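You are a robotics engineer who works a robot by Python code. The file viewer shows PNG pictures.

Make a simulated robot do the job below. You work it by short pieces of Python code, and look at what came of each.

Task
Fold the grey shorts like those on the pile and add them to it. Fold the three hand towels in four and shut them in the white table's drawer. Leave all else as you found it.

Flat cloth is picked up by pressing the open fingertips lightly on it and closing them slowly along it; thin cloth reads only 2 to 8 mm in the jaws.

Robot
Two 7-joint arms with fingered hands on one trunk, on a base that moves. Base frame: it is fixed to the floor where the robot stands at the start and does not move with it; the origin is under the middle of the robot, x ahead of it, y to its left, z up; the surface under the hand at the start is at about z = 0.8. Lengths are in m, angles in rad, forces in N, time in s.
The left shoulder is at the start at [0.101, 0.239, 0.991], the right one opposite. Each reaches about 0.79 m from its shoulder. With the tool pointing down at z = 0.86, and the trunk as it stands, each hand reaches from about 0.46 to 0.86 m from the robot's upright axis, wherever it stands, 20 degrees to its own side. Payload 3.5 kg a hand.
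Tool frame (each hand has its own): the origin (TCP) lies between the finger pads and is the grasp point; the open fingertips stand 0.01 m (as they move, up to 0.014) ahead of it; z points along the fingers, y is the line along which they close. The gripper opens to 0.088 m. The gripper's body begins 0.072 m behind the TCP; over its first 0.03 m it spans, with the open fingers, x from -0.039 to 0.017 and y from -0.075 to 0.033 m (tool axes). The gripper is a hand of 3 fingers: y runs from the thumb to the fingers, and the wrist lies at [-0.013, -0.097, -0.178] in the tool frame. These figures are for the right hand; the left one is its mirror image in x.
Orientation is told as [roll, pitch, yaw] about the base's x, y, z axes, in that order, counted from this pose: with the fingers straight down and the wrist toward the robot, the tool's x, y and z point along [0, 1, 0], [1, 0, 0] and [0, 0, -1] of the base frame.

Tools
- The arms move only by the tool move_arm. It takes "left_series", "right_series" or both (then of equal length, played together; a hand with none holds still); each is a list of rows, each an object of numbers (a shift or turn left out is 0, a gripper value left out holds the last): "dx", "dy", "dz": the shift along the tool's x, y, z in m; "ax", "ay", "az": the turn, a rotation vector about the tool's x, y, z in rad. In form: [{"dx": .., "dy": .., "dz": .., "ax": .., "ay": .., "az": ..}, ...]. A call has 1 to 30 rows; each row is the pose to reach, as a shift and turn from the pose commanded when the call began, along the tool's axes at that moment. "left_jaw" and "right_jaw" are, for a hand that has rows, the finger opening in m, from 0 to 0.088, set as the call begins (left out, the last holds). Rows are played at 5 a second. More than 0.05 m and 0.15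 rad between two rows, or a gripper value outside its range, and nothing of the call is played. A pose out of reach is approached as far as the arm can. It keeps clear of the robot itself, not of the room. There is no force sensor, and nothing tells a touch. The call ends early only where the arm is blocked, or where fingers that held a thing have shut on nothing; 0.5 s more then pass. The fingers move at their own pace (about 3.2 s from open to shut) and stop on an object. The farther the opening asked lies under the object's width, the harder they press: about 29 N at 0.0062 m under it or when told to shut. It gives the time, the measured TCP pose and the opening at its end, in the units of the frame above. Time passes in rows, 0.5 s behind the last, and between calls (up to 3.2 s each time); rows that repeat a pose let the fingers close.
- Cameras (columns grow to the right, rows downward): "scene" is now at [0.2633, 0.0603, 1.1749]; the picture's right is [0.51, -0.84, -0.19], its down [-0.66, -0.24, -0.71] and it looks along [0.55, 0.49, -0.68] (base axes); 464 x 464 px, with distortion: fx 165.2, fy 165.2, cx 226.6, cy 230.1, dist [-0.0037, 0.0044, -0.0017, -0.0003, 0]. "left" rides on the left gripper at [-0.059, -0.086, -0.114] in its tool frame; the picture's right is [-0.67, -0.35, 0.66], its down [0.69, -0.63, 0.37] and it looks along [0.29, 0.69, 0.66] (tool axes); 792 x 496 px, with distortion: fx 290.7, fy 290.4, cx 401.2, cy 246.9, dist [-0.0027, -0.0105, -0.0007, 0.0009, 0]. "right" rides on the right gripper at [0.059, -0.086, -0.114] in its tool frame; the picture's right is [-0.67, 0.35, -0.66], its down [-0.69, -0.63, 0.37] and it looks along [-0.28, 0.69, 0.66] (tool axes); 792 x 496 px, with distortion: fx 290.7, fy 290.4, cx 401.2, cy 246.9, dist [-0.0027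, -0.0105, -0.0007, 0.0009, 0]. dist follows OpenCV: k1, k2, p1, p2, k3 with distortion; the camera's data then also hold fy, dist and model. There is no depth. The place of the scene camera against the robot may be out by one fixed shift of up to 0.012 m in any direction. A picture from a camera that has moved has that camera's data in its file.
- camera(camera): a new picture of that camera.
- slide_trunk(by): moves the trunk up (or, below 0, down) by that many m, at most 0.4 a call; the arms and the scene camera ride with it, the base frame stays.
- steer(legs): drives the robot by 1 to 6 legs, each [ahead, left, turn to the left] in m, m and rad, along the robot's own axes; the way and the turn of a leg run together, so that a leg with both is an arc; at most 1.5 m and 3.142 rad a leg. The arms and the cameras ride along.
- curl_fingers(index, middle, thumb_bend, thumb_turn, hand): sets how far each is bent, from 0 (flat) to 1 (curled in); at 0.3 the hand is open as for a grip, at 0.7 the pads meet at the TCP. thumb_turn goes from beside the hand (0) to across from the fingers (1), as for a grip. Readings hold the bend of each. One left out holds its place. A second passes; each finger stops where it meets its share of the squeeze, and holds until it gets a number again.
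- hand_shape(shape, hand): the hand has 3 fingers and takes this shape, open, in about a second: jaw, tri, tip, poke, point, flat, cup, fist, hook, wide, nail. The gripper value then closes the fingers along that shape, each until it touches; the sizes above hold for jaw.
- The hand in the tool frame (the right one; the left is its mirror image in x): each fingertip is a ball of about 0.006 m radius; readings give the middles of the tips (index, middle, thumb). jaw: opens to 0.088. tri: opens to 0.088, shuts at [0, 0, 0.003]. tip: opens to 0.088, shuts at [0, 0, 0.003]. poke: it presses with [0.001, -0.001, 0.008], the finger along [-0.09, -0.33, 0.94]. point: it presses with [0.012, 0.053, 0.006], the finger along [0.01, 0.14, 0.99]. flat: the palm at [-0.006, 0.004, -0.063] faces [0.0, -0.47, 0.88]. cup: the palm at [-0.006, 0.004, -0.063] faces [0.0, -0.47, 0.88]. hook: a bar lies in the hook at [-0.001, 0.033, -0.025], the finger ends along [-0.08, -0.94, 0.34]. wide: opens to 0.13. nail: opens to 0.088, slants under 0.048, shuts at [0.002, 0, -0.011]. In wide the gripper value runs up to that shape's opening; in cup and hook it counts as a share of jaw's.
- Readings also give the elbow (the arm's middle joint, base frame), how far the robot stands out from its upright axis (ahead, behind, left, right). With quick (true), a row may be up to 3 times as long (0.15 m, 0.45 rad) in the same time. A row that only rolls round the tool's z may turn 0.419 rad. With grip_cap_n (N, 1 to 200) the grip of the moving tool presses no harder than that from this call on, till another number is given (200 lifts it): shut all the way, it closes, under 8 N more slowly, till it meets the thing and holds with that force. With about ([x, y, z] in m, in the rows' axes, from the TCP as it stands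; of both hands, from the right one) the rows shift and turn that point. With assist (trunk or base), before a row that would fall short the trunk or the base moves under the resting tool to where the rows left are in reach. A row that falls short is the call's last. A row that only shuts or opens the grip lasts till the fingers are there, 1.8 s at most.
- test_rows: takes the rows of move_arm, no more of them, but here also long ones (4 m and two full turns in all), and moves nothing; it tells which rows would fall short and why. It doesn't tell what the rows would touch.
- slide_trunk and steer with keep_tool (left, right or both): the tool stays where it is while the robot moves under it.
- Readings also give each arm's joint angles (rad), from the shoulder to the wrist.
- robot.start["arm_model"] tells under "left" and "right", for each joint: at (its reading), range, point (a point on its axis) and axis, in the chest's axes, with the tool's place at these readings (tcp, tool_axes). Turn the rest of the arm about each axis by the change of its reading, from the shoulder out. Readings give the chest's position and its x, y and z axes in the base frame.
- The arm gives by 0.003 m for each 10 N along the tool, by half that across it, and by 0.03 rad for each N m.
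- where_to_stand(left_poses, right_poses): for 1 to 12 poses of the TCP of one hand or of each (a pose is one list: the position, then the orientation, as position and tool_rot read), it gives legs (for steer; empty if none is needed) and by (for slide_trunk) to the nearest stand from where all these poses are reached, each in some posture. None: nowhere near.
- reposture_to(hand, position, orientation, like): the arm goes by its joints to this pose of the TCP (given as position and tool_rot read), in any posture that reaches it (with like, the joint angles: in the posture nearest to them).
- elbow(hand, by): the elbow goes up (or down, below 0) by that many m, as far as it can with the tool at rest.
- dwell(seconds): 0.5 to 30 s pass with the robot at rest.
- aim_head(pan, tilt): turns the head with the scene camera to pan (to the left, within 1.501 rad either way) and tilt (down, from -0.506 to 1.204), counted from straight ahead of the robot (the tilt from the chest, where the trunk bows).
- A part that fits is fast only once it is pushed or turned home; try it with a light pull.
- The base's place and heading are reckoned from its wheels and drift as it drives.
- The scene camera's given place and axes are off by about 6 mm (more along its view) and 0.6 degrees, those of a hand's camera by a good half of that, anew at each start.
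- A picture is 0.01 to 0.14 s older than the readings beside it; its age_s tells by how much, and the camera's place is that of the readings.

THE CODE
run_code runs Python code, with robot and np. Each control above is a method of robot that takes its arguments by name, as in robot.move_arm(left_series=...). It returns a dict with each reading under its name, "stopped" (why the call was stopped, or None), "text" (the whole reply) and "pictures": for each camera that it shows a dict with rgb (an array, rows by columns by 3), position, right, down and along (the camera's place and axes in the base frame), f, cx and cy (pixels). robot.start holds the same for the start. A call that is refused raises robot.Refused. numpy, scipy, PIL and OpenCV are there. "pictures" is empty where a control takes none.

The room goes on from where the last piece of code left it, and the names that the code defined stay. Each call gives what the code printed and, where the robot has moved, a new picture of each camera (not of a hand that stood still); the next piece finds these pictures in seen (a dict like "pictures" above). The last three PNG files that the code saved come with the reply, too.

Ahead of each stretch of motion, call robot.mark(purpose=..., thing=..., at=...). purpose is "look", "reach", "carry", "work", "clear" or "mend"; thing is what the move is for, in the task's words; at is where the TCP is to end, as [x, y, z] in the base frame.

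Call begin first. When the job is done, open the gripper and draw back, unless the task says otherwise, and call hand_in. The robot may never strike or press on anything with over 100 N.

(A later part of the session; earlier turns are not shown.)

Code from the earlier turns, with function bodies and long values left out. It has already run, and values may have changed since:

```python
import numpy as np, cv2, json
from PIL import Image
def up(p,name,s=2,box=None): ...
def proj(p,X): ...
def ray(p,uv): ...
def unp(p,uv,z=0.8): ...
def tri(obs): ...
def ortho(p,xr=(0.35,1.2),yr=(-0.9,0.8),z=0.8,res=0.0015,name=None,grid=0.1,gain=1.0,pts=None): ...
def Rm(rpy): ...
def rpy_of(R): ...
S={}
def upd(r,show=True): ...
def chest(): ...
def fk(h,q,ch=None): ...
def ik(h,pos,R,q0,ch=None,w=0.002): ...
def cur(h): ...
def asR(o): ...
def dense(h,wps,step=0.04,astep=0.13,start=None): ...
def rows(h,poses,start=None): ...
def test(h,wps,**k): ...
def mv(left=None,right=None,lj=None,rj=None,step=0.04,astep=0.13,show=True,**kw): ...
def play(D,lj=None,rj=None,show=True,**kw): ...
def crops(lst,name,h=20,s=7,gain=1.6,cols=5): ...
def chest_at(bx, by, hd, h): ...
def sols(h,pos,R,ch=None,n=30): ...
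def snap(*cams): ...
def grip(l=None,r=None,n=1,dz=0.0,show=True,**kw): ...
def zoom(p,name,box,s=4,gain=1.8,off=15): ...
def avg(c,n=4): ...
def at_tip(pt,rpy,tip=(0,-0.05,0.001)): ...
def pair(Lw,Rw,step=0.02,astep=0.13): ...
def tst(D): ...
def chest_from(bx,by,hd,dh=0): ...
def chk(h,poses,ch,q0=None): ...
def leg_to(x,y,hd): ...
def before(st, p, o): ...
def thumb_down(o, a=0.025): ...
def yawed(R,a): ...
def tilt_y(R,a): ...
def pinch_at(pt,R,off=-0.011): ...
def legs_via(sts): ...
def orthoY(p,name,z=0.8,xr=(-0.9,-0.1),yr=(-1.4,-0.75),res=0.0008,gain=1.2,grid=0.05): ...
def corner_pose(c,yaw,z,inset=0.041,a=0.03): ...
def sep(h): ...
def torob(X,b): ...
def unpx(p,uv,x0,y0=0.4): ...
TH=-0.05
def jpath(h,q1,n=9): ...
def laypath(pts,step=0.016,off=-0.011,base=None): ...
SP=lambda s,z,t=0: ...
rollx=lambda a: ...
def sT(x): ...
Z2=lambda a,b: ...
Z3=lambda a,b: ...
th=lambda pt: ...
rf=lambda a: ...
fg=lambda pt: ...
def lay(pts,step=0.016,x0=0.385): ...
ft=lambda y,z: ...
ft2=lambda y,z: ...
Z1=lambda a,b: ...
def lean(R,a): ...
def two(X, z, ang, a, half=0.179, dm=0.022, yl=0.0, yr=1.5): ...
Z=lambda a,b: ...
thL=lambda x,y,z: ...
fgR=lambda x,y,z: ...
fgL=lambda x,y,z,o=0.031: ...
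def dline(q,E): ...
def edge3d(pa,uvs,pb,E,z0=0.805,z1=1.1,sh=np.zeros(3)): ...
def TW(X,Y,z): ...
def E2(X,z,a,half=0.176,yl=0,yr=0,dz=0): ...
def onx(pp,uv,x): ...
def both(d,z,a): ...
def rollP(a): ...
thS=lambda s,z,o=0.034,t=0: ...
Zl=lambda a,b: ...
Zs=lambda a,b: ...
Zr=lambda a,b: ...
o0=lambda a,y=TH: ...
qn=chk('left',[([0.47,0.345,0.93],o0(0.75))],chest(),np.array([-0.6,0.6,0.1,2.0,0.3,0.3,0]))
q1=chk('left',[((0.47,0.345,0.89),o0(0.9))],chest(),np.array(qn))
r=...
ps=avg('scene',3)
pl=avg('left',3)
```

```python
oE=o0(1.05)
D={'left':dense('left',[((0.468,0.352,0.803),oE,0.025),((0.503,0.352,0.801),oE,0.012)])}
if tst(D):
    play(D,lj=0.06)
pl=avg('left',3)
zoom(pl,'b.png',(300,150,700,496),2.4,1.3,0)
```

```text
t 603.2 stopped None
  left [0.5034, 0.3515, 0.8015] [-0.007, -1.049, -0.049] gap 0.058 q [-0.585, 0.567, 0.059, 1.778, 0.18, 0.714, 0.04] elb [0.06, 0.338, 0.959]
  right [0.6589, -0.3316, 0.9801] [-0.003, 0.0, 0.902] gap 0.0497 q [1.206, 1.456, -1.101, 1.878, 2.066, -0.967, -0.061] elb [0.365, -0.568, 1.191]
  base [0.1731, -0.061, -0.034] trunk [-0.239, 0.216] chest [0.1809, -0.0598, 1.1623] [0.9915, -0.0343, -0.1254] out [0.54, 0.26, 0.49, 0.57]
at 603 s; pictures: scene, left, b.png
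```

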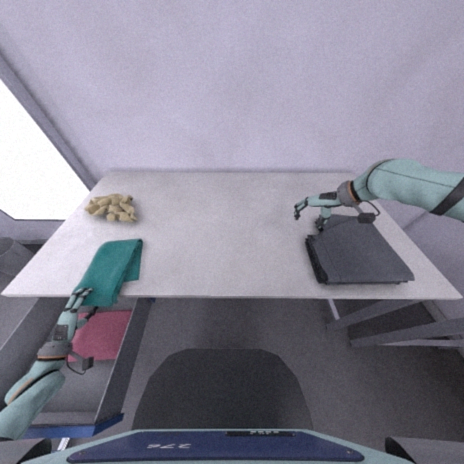

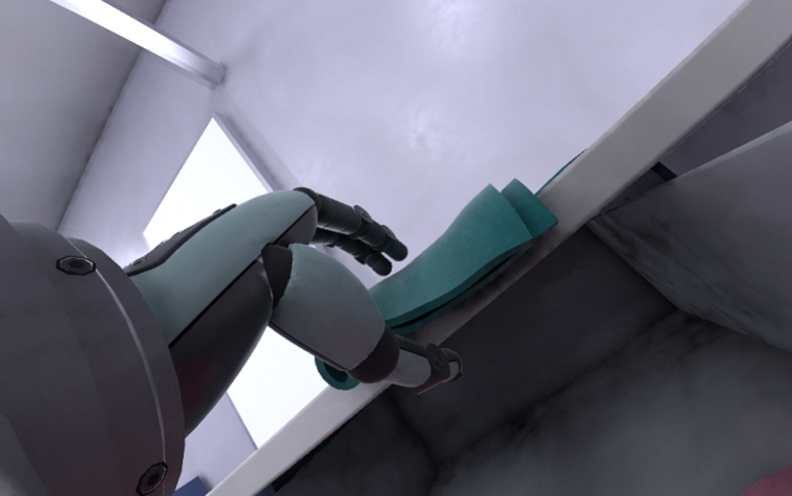

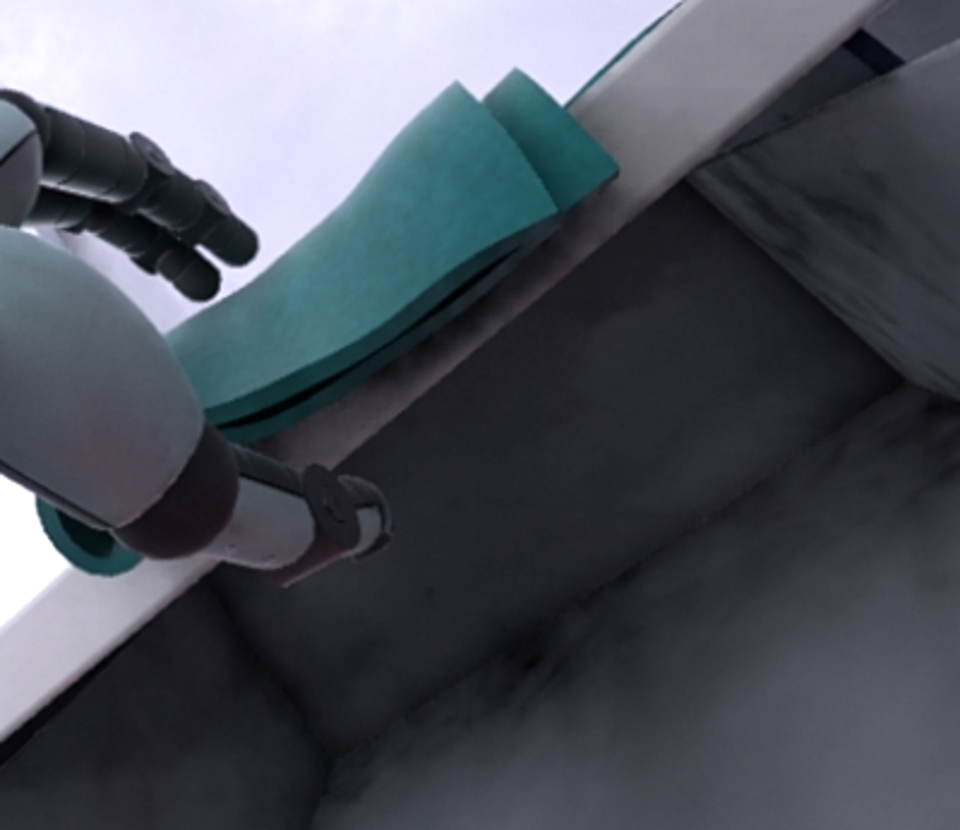

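```python
D={'left':dense('left',[((0.507,0.352,0.812),oE,0.0017),((0.507,0.352,0.815),oE,0.0008)])}
print(len(D['left']))
play(D,lj=0.0)
print(sep('left'))
pl=avg('left',3)
zoom(pl,'b.png',(300,150,700,496),2.4,1.3,0)
```

```text
11
t 605.9 stopped None
  left [0.5068, 0.3515, 0.8152] [-0.005, -1.047, -0.042] gap 0.0 q [-0.599, 0.565, 0.084, 1.834, 0.208, 0.656, 0.047] elb [0.056, 0.337, 0.962]
  right [0.6587, -0.3318, 0.98] [-0.003, 0.0, 0.902] gap 0.0497 q [1.206, 1.456, -1.101, 1.878, 2.066, -0.967, -0.061] elb [0.365, -0.568, 1.191]
  base [0.1731, -0.061, -0.034] trunk [-0.239, 0.216] chest [0.1807, -0.06, 1.1623] [0.9915, -0.0343, -0.1252] out [0.54, 0.26, 0.48, 0.57]
(0.0178, -0.0066)
at 606 s; pictures: scene, left, b.png
```

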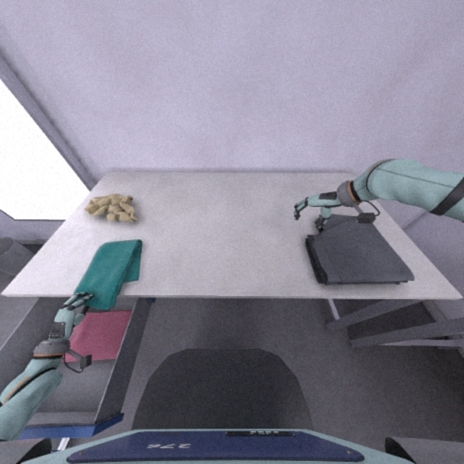

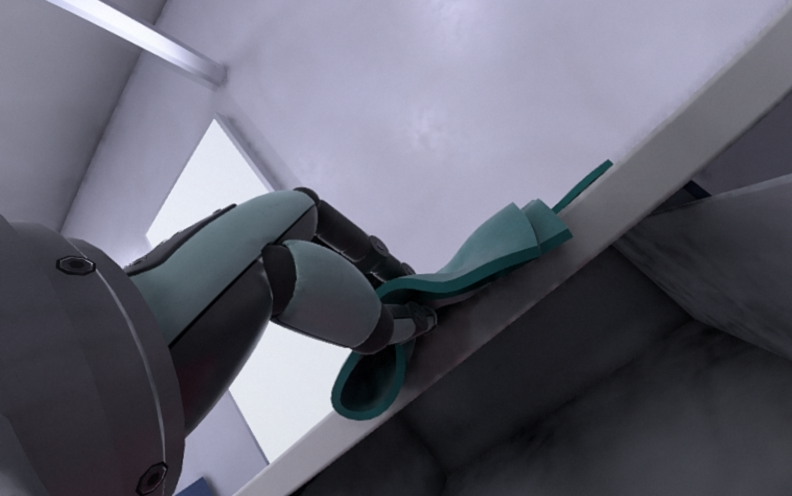

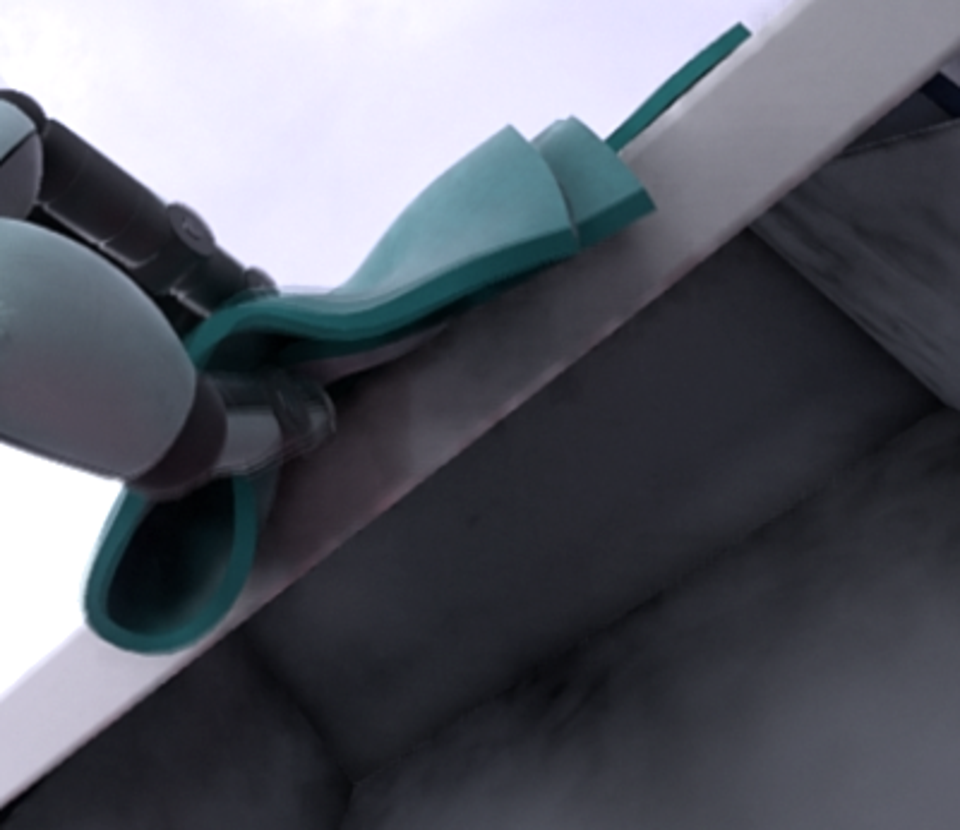

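```python
ps=avg('scene',6)
ortho(ps,(0.42,0.85),(0.12,0.55),0.808,0.0005,'a.png',grid=0.05,gain=1.3)
zoom(ps,'b.png',(55,225,165,325),8,1.3,0)
```

```text
at 607 s; pictures: a.png, b.png
```

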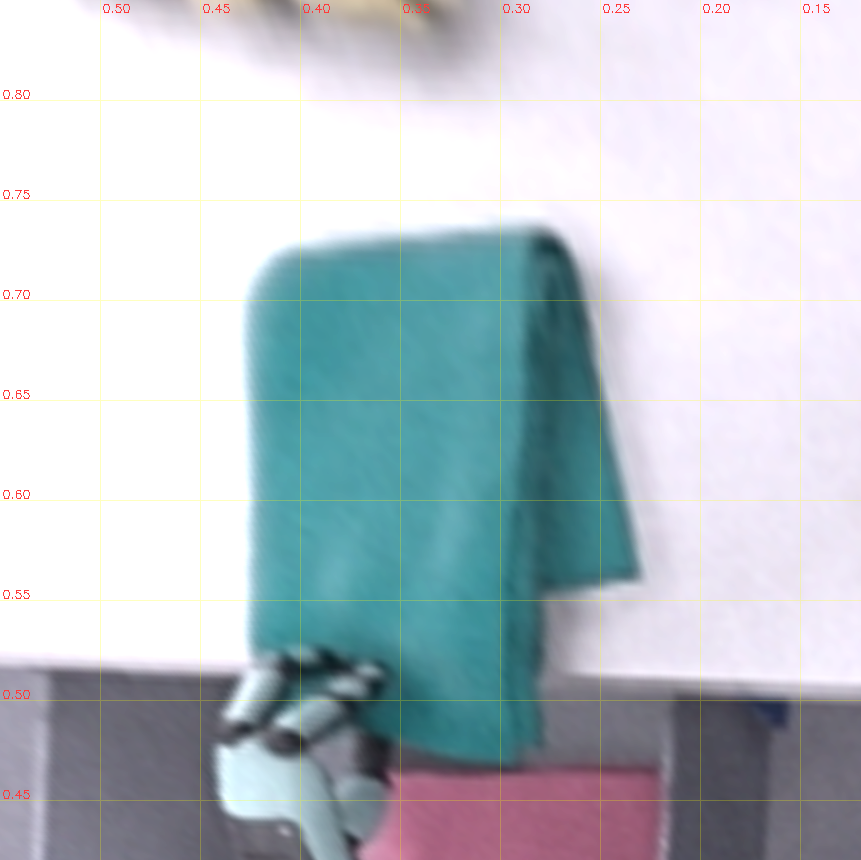

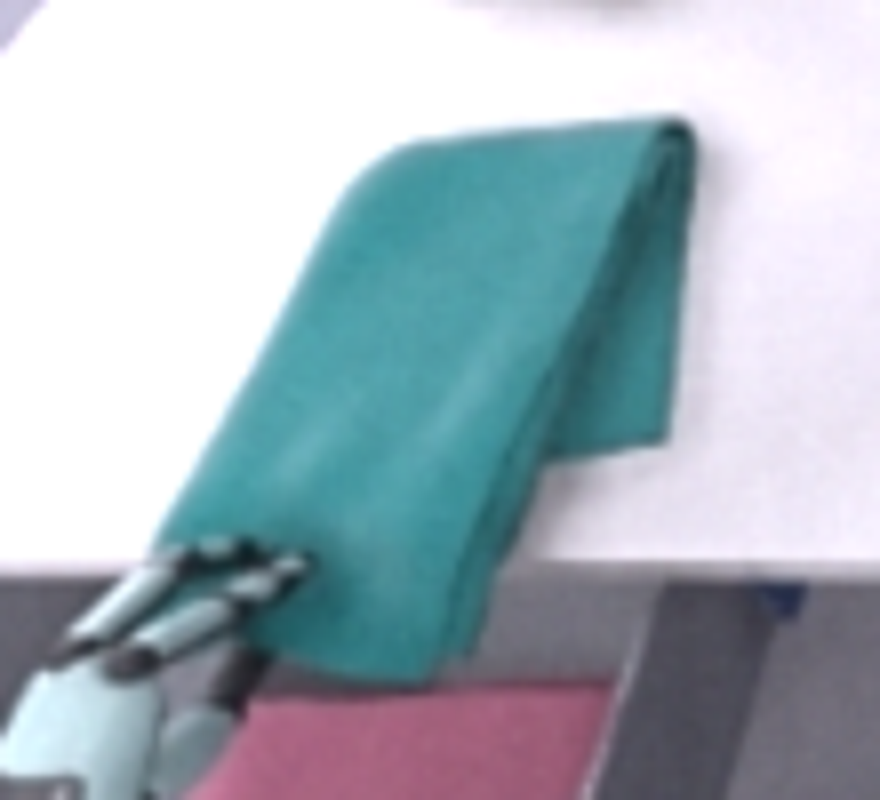

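```python
robot.mark(purpose='work',thing='teal hand towel',at=[0.72,0.35,0.985])
W=[((0.535,0.352,0.88),o0(0.95,0.0)),((0.59,0.35,0.95),o0(0.8,0.03)),((0.66,0.35,0.99),o0(0.65,0.08)),((0.72,0.35,0.985),o0(0.55,0.1))]
D={'left':dense('left',W,0.02)}
chk('left',W,chest())
if tst(D): play(D)
print(sep('left'))
ps=avg('scene',6);pl=avg('left',3)
ortho(ps,(0.42,0.85),(0.12,0.55),0.808,0.0005,'a.png',grid=0.05,gain=1.3)
zoom(ps,'b.png',(35,170,175,320),6,1.3,0)
```

```text
left [0.535 0.352 0.88 ] err 0.000 0.00 marg 0.41 [-0.6   0.56  0.23  2.1   0.38  0.18  0.18] elb [0.05 0.34 0.96]
  left [0.59 0.35 0.95] err 0.000 0.00 marg 0.23 [-0.4   0.65  0.37  2.28  0.55 -0.47  0.48] elb [0.11 0.37 0.95]
  left [0.66 0.35 0.99] err 0.000 0.00 marg 0.30 [-0.07  0.83  0.33  2.21  0.71 -0.96  0.75] elb [0.22 0.41 0.96]
  left [0.72  0.35  0.985] err 0.000 0.00 marg 0.51 [ 0.19  0.87  0.19  2.01  0.78 -1.1   0.77] elb [0.29 0.41 0.97]
t 610.8 stopped None
  left [0.7202, 0.3505, 0.9851] [0.003, -0.55, 0.096] gap 0.0 q [0.187, 0.827, 0.23, 2.03, 0.794, -1.141, 0.733] elb [0.29, 0.4, 0.961]
  right [0.659, -0.3315, 0.9801] [-0.005, 0.0, 0.902] gap 0.0497 q [1.206, 1.461, -1.101, 1.883, 2.065, -0.963, -0.059] elb [0.364, -0.569, 1.192]
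  base [0.1731, -0.061, -0.034] trunk [-0.239, 0.216] chest [0.1824, -0.0597, 1.1622] [0.9914, -0.0343, -0.1267] out [0.55, 0.26, 0.54, 0.57]
(0.011, -0.0044)
at 611 s; pictures: scene, left, a.png, b.png
```

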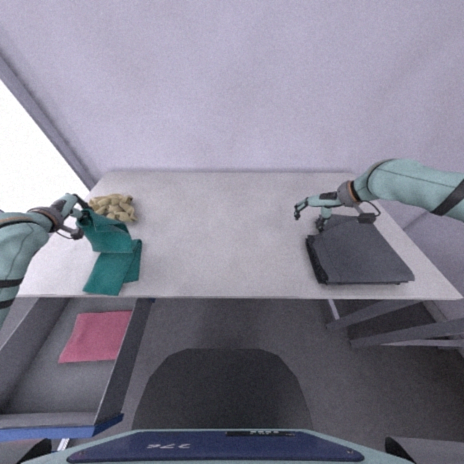

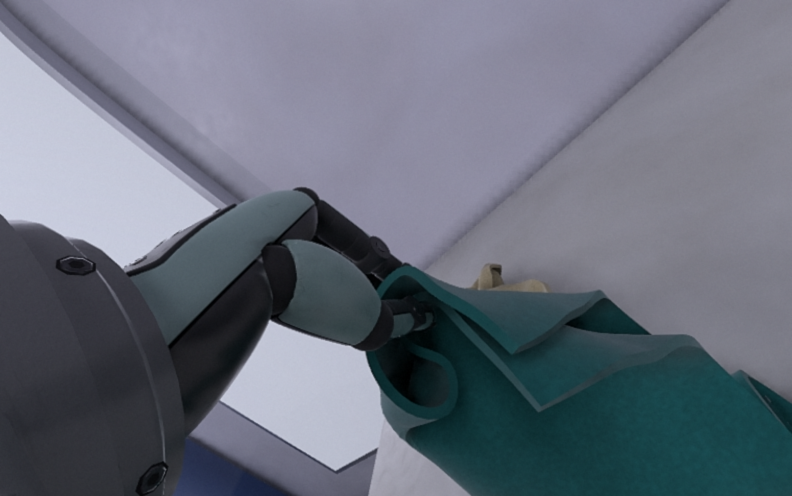

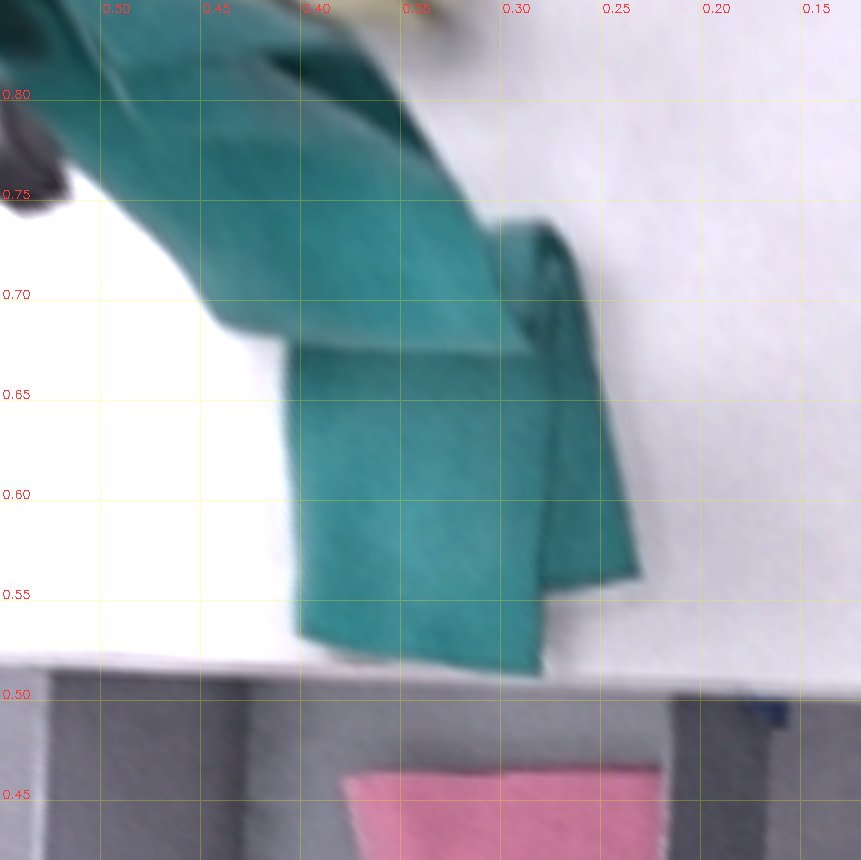

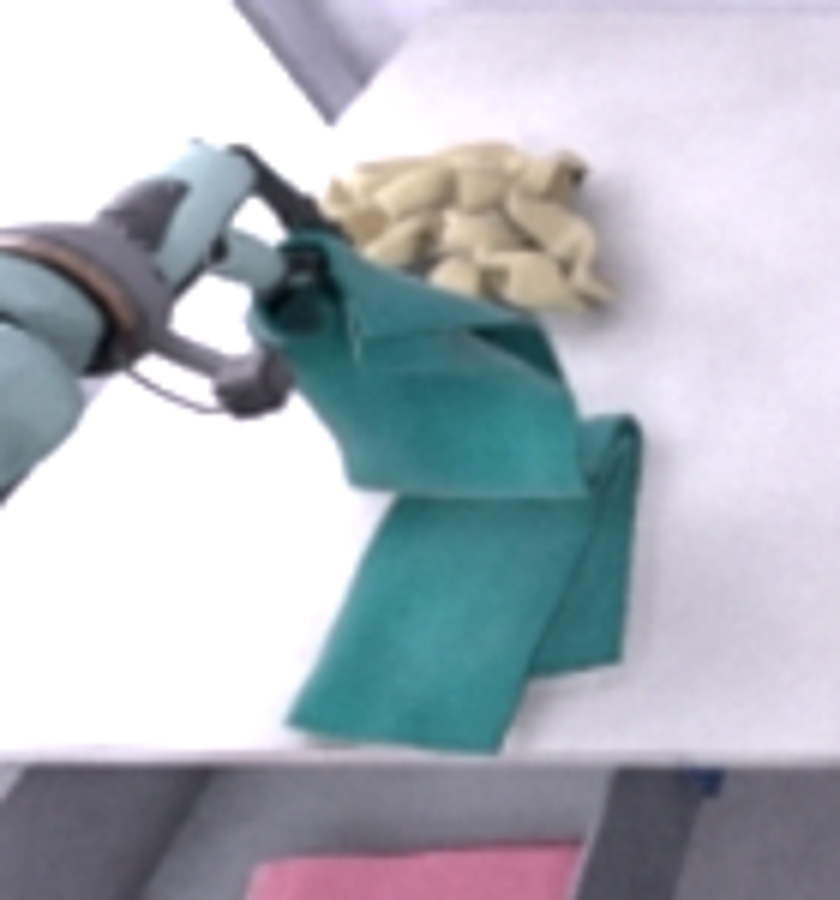

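```python
pl=avg('left',4);ps=avg('scene',6)
zoom(pl,'a.png',(330,230,630,450),3.4,1.7,0)
zoom(ps,'b.png',(55,185,160,305),8,1.3,0)
print(sep('left'),S['left_position'],S['left_fingertips'])
```

```text
(0.011, -0.0044) [0.7202, 0.3505, 0.9851] [[-0.0055, 0.0008, 0.0033], [0.0104, 0.0014, 0.004], [-0.0002, -0.0099, 0.0036]]
at 611 s; pictures: a.png, b.png
```

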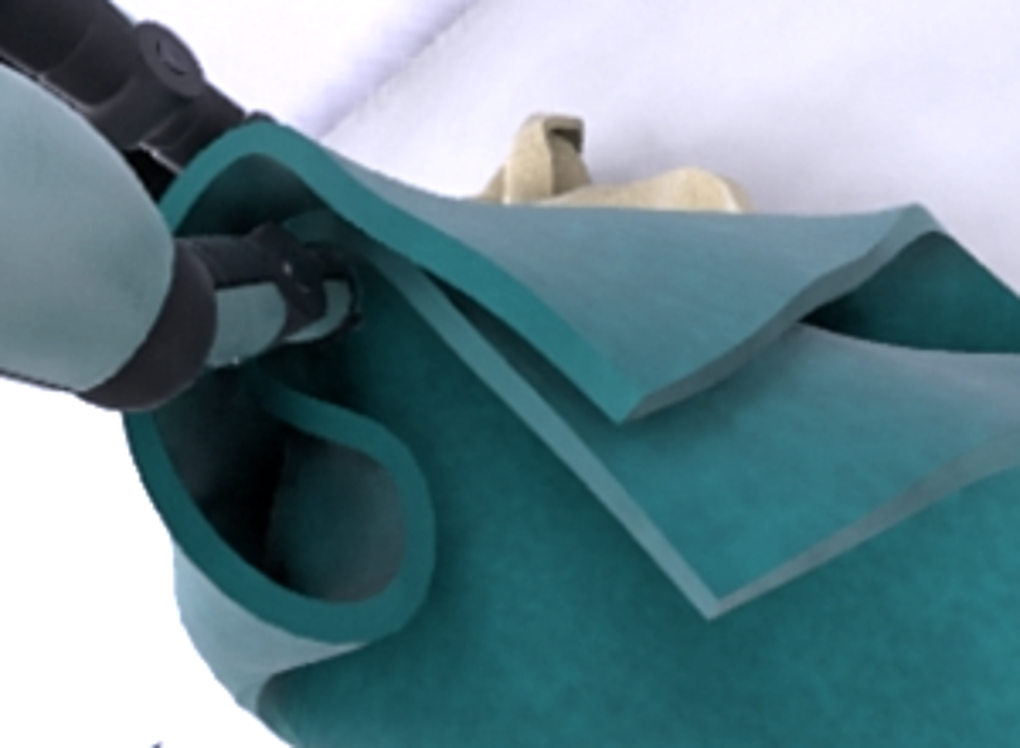

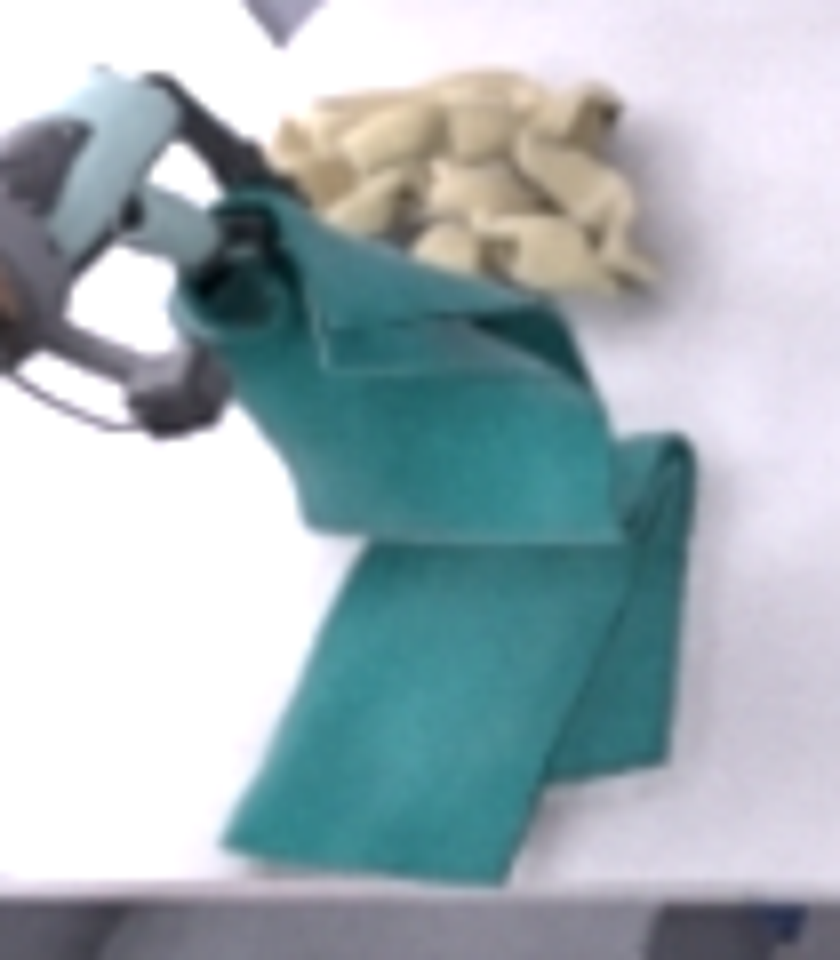

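```python
robot.mark(purpose='mend',thing='teal hand towel',at=[0.485,0.352,0.818])
W=[((0.65,0.35,0.975),o0(0.68,0.05)),((0.575,0.35,0.925),o0(0.85,0.0)),((0.515,0.352,0.86),o0(1.0,-0.03)),((0.485,0.352,0.818),o0(1.05,TH),0.015)]
D={'left':dense('left',W,0.025)}
if tst(D): play(D)
print(sep('left'))
ps=avg('scene',6);pl=avg('left',3)
ortho(ps,(0.42,0.85),(0.12,0.55),0.808,0.0005,'a.png',grid=0.05,gain=1.3)
zoom(pl,'b.png',(300,150,700,496),2.4,1.5,0)
```

```text
t 614.8 stopped None
  left [0.4843, 0.351, 0.8175] [0.002, -1.056, -0.051] gap 0.0 q [-0.661, 0.564, 0.084, 1.852, 0.188, 0.721, 0.028] elb [0.04, 0.335, 0.973]
  right [0.6588, -0.3316, 0.9801] [-0.005, 0.0, 0.902] gap 0.0497 q [1.206, 1.456, -1.101, 1.878, 2.066, -0.967, -0.061] elb [0.365, -0.568, 1.1911]
  base [0.1731, -0.061, -0.034] trunk [-0.239, 0.216] chest [0.1807, -0.0598, 1.1623] [0.9915, -0.0344, -0.1252] out [0.54, 0.26, 0.48, 0.57]
(0.0104, -0.0041)
at 615 s; pictures: scene, left, a.png, b.png
```

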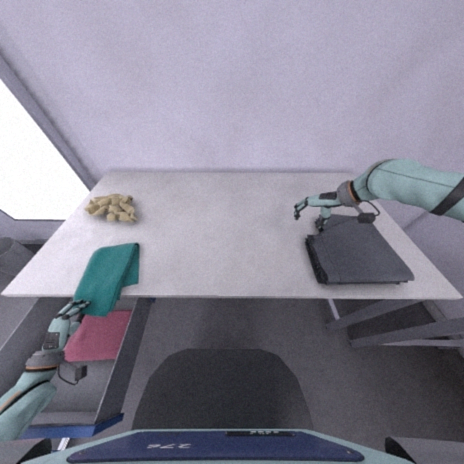

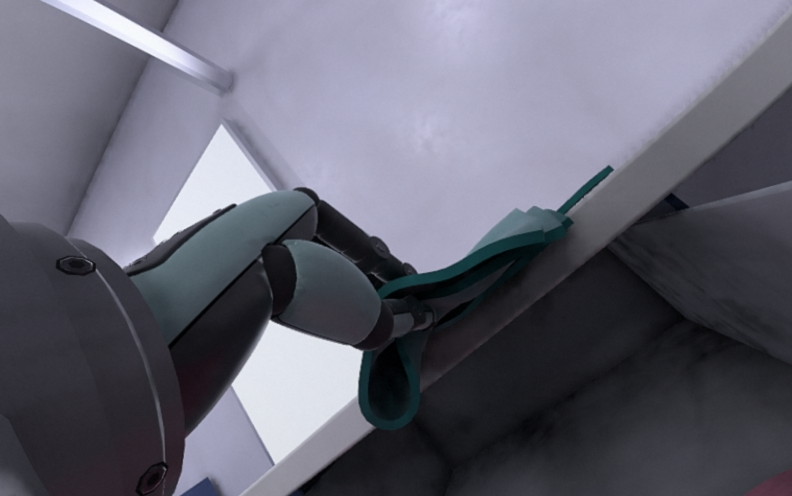

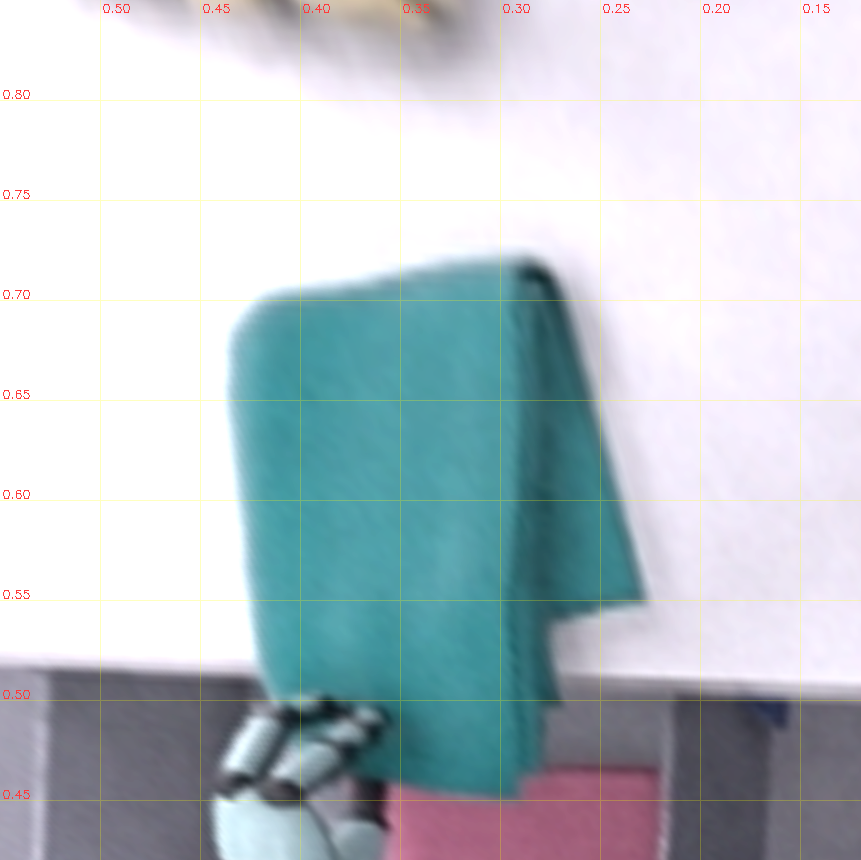

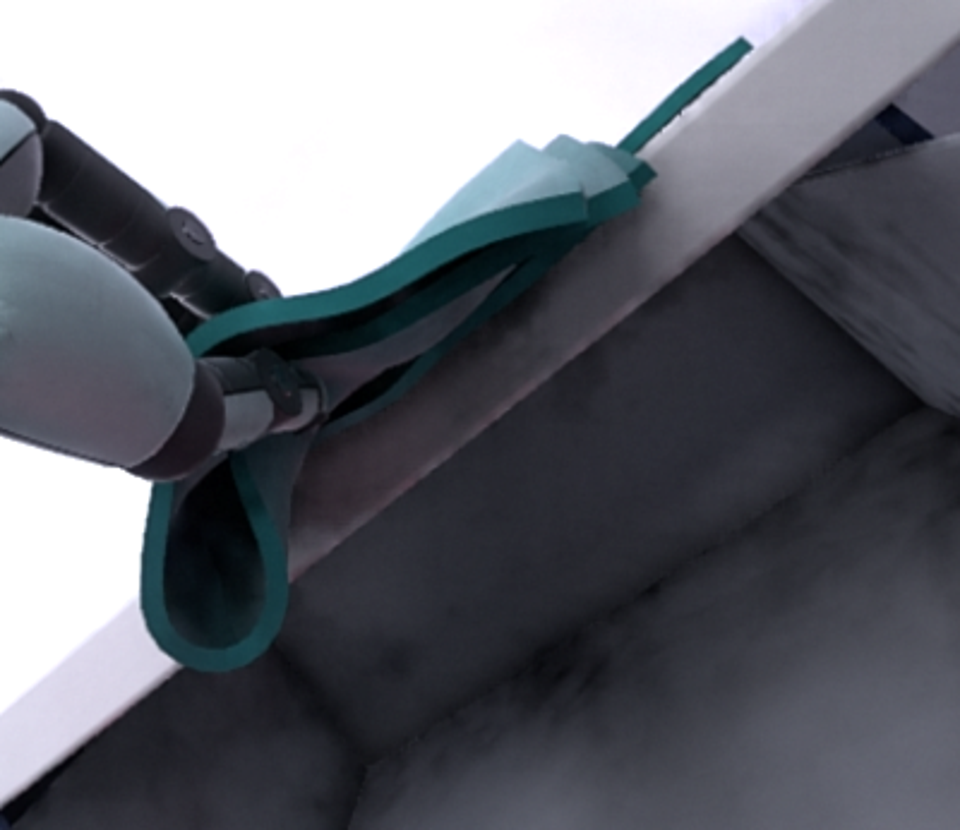

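```python
robot.mark(purpose='mend',thing='teal hand towel',at=[0.503,0.352,0.826])
p0=cur('left')[0]
D={'left':[((p0+[0,0,0.002]),oE)]*3+dense('left',[((0.503,0.352,0.826),oE)],0.005,start=(p0+[0,0,0.002],oE))}
play(D,lj=0.026)
pl=avg('left',3)
zoom(pl,'b.png',(300,150,700,496),2.4,1.5,0)
```

```text
t 616.6 stopped None
  left [0.5038, 0.3518, 0.8259] [0.002, -1.047, -0.051] gap 0.0278 q [-0.625, 0.576, 0.099, 1.876, 0.227, 0.635, 0.051] elb [0.05, 0.339, 0.968]
  right [0.6588, -0.3316, 0.9801] [-0.005, 0.0, 0.902] gap 0.0497 q [1.206, 1.456, -1.101, 1.878, 2.066, -0.967, -0.061] elb [0.365, -0.568, 1.1911]
  base [0.1731, -0.061, -0.034] trunk [-0.239, 0.216] chest [0.1808, -0.0598, 1.1623] [0.9915, -0.0343, -0.1253] out [0.54, 0.26, 0.48, 0.57]
at 617 s; pictures: scene, left, b.png
```

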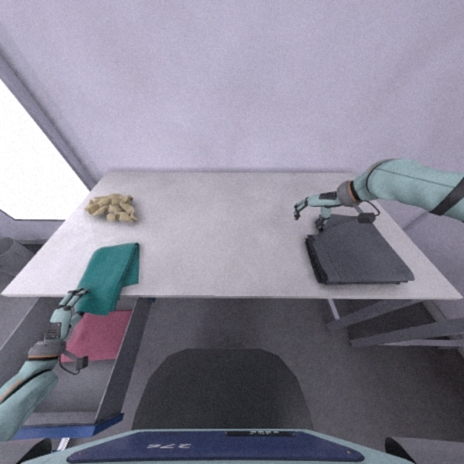

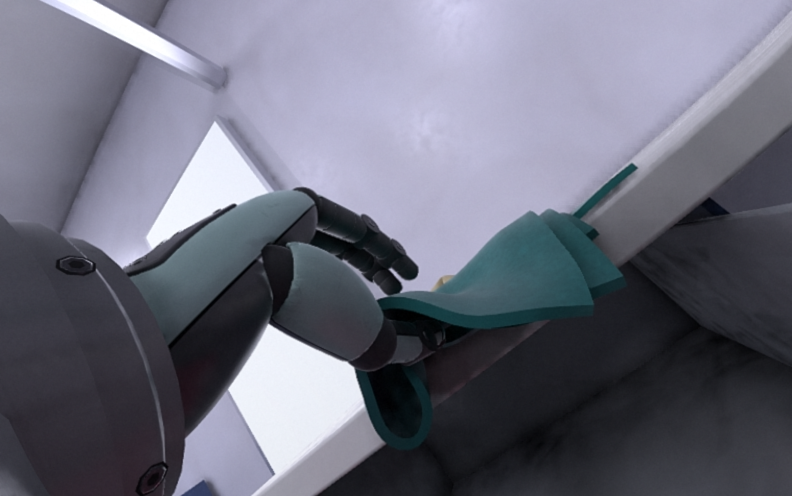

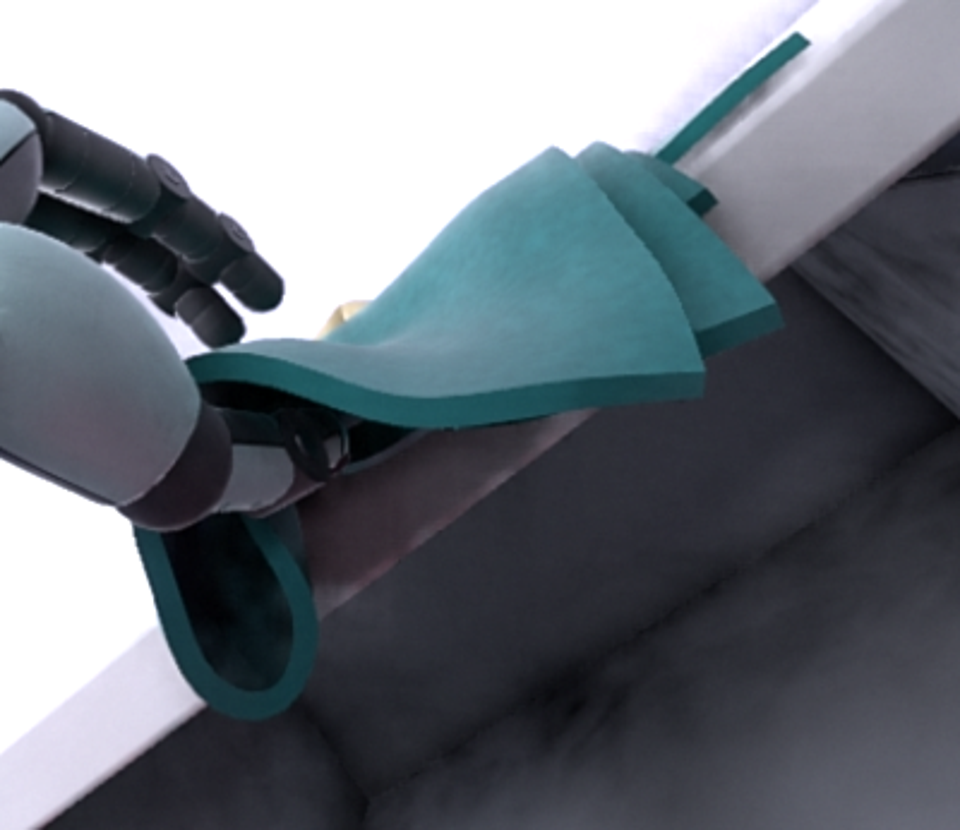

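```python
pl=avg('left',6)
im=pl['rgb'][280:400,360:520].astype(float)
im=255*(np.clip(im/140,0,1))**0.6
Image.fromarray(im.astype(np.uint8)).resize((1120,840),Image.BICUBIC).save('a.png')
```

```text
at 617 s; pictures: a.png
```

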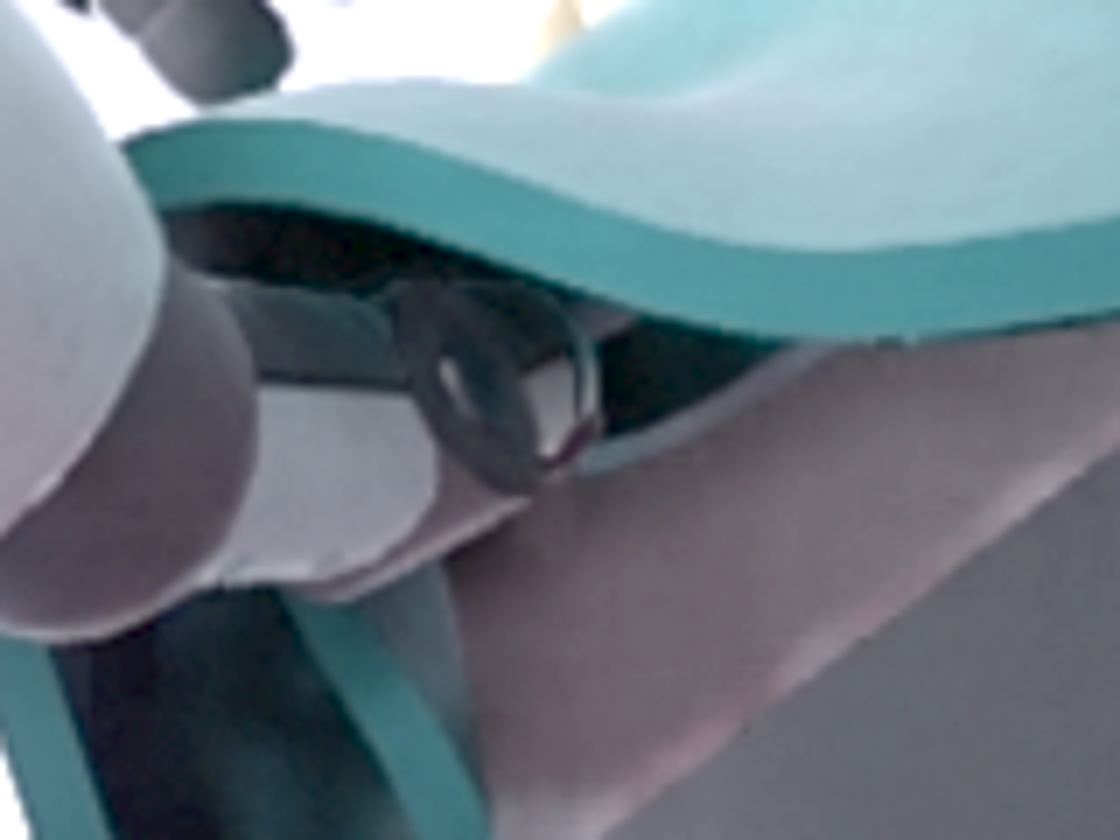

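```python
D={'left':dense('left',[((0.506,0.352,0.829),oE)],0.0006)}
print(len(D['left']))
play(D,lj=0.0)
print(sep('left'))
pl=avg('left',4)
im=pl['rgb'][240:400,340:560].astype(float)
im=255*(np.clip(im/160,0,1))**0.6
Image.fromarray(im.astype(np.uint8)).resize((1100,800),Image.BICUBIC).save('a.png')
b=S['robot x, y, heading']
for dh in (0.15,0.2):
    print(dh)
    chk('left',[((0.66,0.35,1.0+dh),o0(0.7)),((0.60,0.35,1.24),o0(0.7)),((0.53,0.35,1.24),o0(0.8)),((0.47,0.35,1.23),o0(0.8)),((0.47,0.35,1.16),o0(0.8)),((0.56,0.35,1.15),o0(0.7)),((0.66,0.35,1.12),o0(0.6)),((0.72,0.35,1.02),o0(0.55))],chest_from(*b,dh))
```

```text
7
t 620.1 stopped None
  left [0.5057, 0.3524, 0.829] [0.002, -1.045, -0.051] gap 0.0 q [-0.623, 0.579, 0.105, 1.885, 0.236, 0.621, 0.054] elb [0.051, 0.34, 0.969]
  right [0.6588, -0.3316, 0.9801] [-0.005, 0.0, 0.902] gap 0.0497 q [1.206, 1.456, -1.101, 1.878, 2.066, -0.967, -0.061] elb [0.365, -0.568, 1.1911]
  base [0.1731, -0.061, -0.034] trunk [-0.239, 0.216] chest [0.1807, -0.0598, 1.1623] [0.9915, -0.0343, -0.1252] out [0.54, 0.26, 0.48, 0.57]
(0.0139, -0.0043)
0.15
  left [0.66 0.35 1.15] err 0.000 0.00 marg 0.52 [-0.08  1.01  0.11  1.99  0.72 -0.64  0.67] elb [0.2  0.44 1.16]
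  left [0.6  0.35 1.24] err 0.000 0.00 marg 0.28 [-0.27  1.17  0.44  2.23  0.97 -0.83  0.8 ] elb [0.16 0.46 1.21]
  left [0.53 0.35 1.24] err 0.000 0.00 marg 0.09 [-0.56  0.97  0.67  2.43  0.97 -0.71  0.65] elb [0.08 0.43 1.19]
  left [0.47 0.35 1.23] err 0.012 0.02 marg 0.05 [-1.1   1.08  0.84  2.46  0.41 -0.24  1.09] elb [-0.    0.43  1.29]
  left [0.47 0.35 1.16] err 0.000 0.00 marg 0.07 [-0.95  0.91  0.53  2.45  0.24 -0.24  0.97] elb [-0.01  0.41  1.23]
  left [0.56 0.35 1.15] err 0.000 0.00 marg 0.25 [-0.57  1.16  0.31  2.27  0.39 -0.49  1.08] elb [0.1  0.46 1.23]
  left [0.66 0.35 1.12] err 0.000 0.00 marg 0.56 [-0.05  1.22 -0.1   1.95  0.58 -0.58  0.97] elb [0.21 0.46 1.21]
  left [0.72 0.35 1.02] err 0.000 0.00 marg 0.96 [ 0.2   1.01 -0.36  1.55  0.5  -0.4   0.79] elb [0.27 0.42 1.16]
0.2
  left [0.66 0.35 1.2 ] err 0.000 0.00 marg 0.58 [-0.04  0.98  0.05  1.93  0.73 -0.64  0.63] elb [0.2  0.43 1.21]
  left [0.6  0.35 1.24] err 0.000 0.00 marg 0.35 [-0.26  1.05  0.26  2.16  0.82 -0.74  0.71] elb [0.15 0.45 1.23]
  left [0.53 0.35 1.24] err 0.000 0.00 marg 0.17 [-0.56  0.91  0.45  2.34  0.77 -0.57  0.6 ] elb [0.06 0.42 1.22]
  left [0.47 0.35 1.23] err 0.000 0.00 marg 0.06 [-0.84  0.85  0.56  2.45  0.78 -0.41  0.51] elb [-0.01  0.4   1.24]
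  left [0.47 0.35 1.16] err 0.000 0.00 marg 0.19 [-0.81  0.76  0.36  2.32  0.63 -0.22  0.35] elb [-0.01  0.38  1.22]
  left [0.56 0.35 1.15] err 0.000 0.00 marg 0.37 [-0.44  0.83  0.22  2.15  0.69 -0.52  0.47] elb [0.09 0.41 1.19]
  left [0.66 0.35 1.12] err 0.000 0.00 marg 0.71 [-0.05  0.84  0.01  1.8   0.76 -0.62  0.43] elb [0.2  0.4  1.18]
  left [0.72 0.35 1.02] err 0.000 0.00 marg 1.16 [ 0.18  0.76 -0.25  1.32  0.75 -0.32  0.23] elb [0.26 0.38 1.17]
at 620 s; pictures: scene, left, a.png
```

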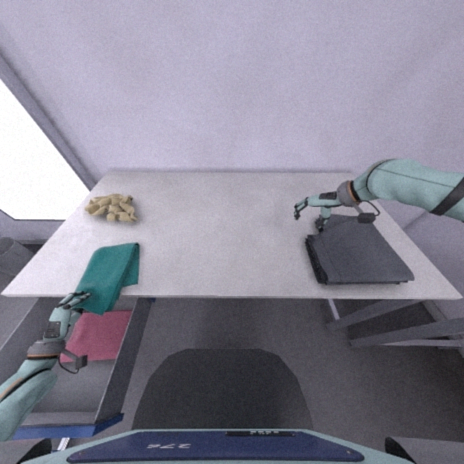

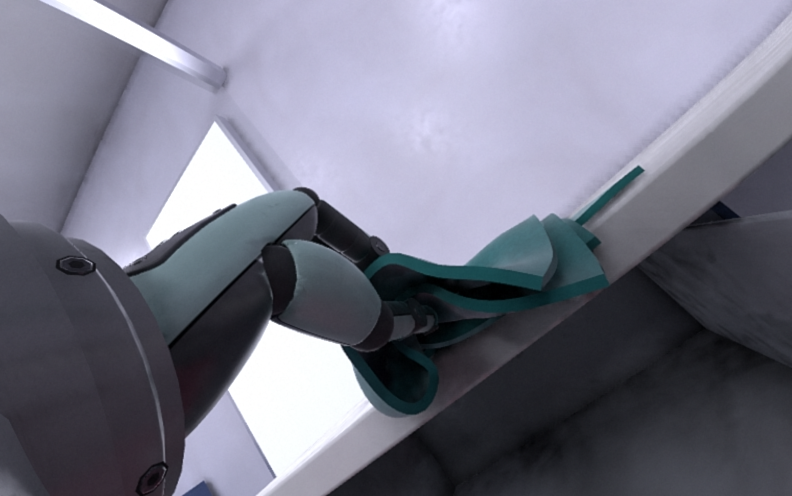

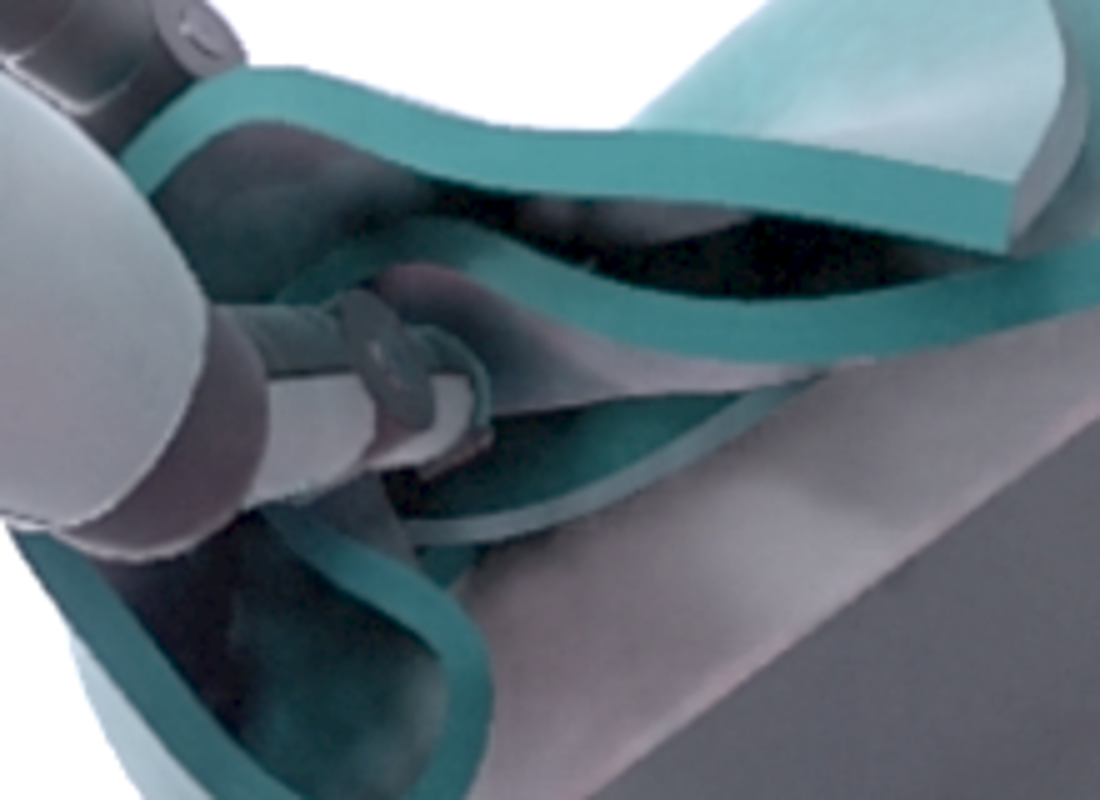

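```python
robot.mark(purpose='work',thing='teal hand towel',at=[0.60,0.35,1.21])
W=[((0.535,0.352,0.90),o0(0.95)),((0.585,0.35,0.97),o0(0.8)),((0.62,0.35,1.01),o0(0.72))]
D={'left':dense('left',W,0.025)}
if tst(D):
    play(D,show=False)
    upd(robot.slide_trunk(by=0.2))
print(sep('left'))
ps=avg('scene',6);pl=avg('left',3)
zoom(ps,'a.png',(20,170,200,350),5,1.3,0)
zoom(pl,'b.png',(300,150,792,496),2,1.5,0)
```

```text
t 625.8 stopped None
  left [0.62, 0.3508, 1.2089] [-0.002, -0.726, -0.049] gap 0.0 q [-0.276, 0.974, 0.304, 2.182, 0.75, -0.658, 0.661] elb [0.158, 0.435, 1.206]
  right [0.6595, -0.3309, 1.1787] [-0.011, -0.003, 0.901] gap 0.0497 q [0.96, 1.234, -0.873, 1.696, 2.011, -1.161, -0.049] elb [0.353, -0.552, 1.349]
  base [0.1731, -0.061, -0.034] trunk [-0.439, 0.016] chest [0.144, -0.0581, 1.3655] [0.9994, -0.0346, -0.0024] out [0.54, 0.26, 0.57, 0.55]
(0.013, -0.0048)
at 626 s; pictures: scene, right, left, a.png, b.png
```

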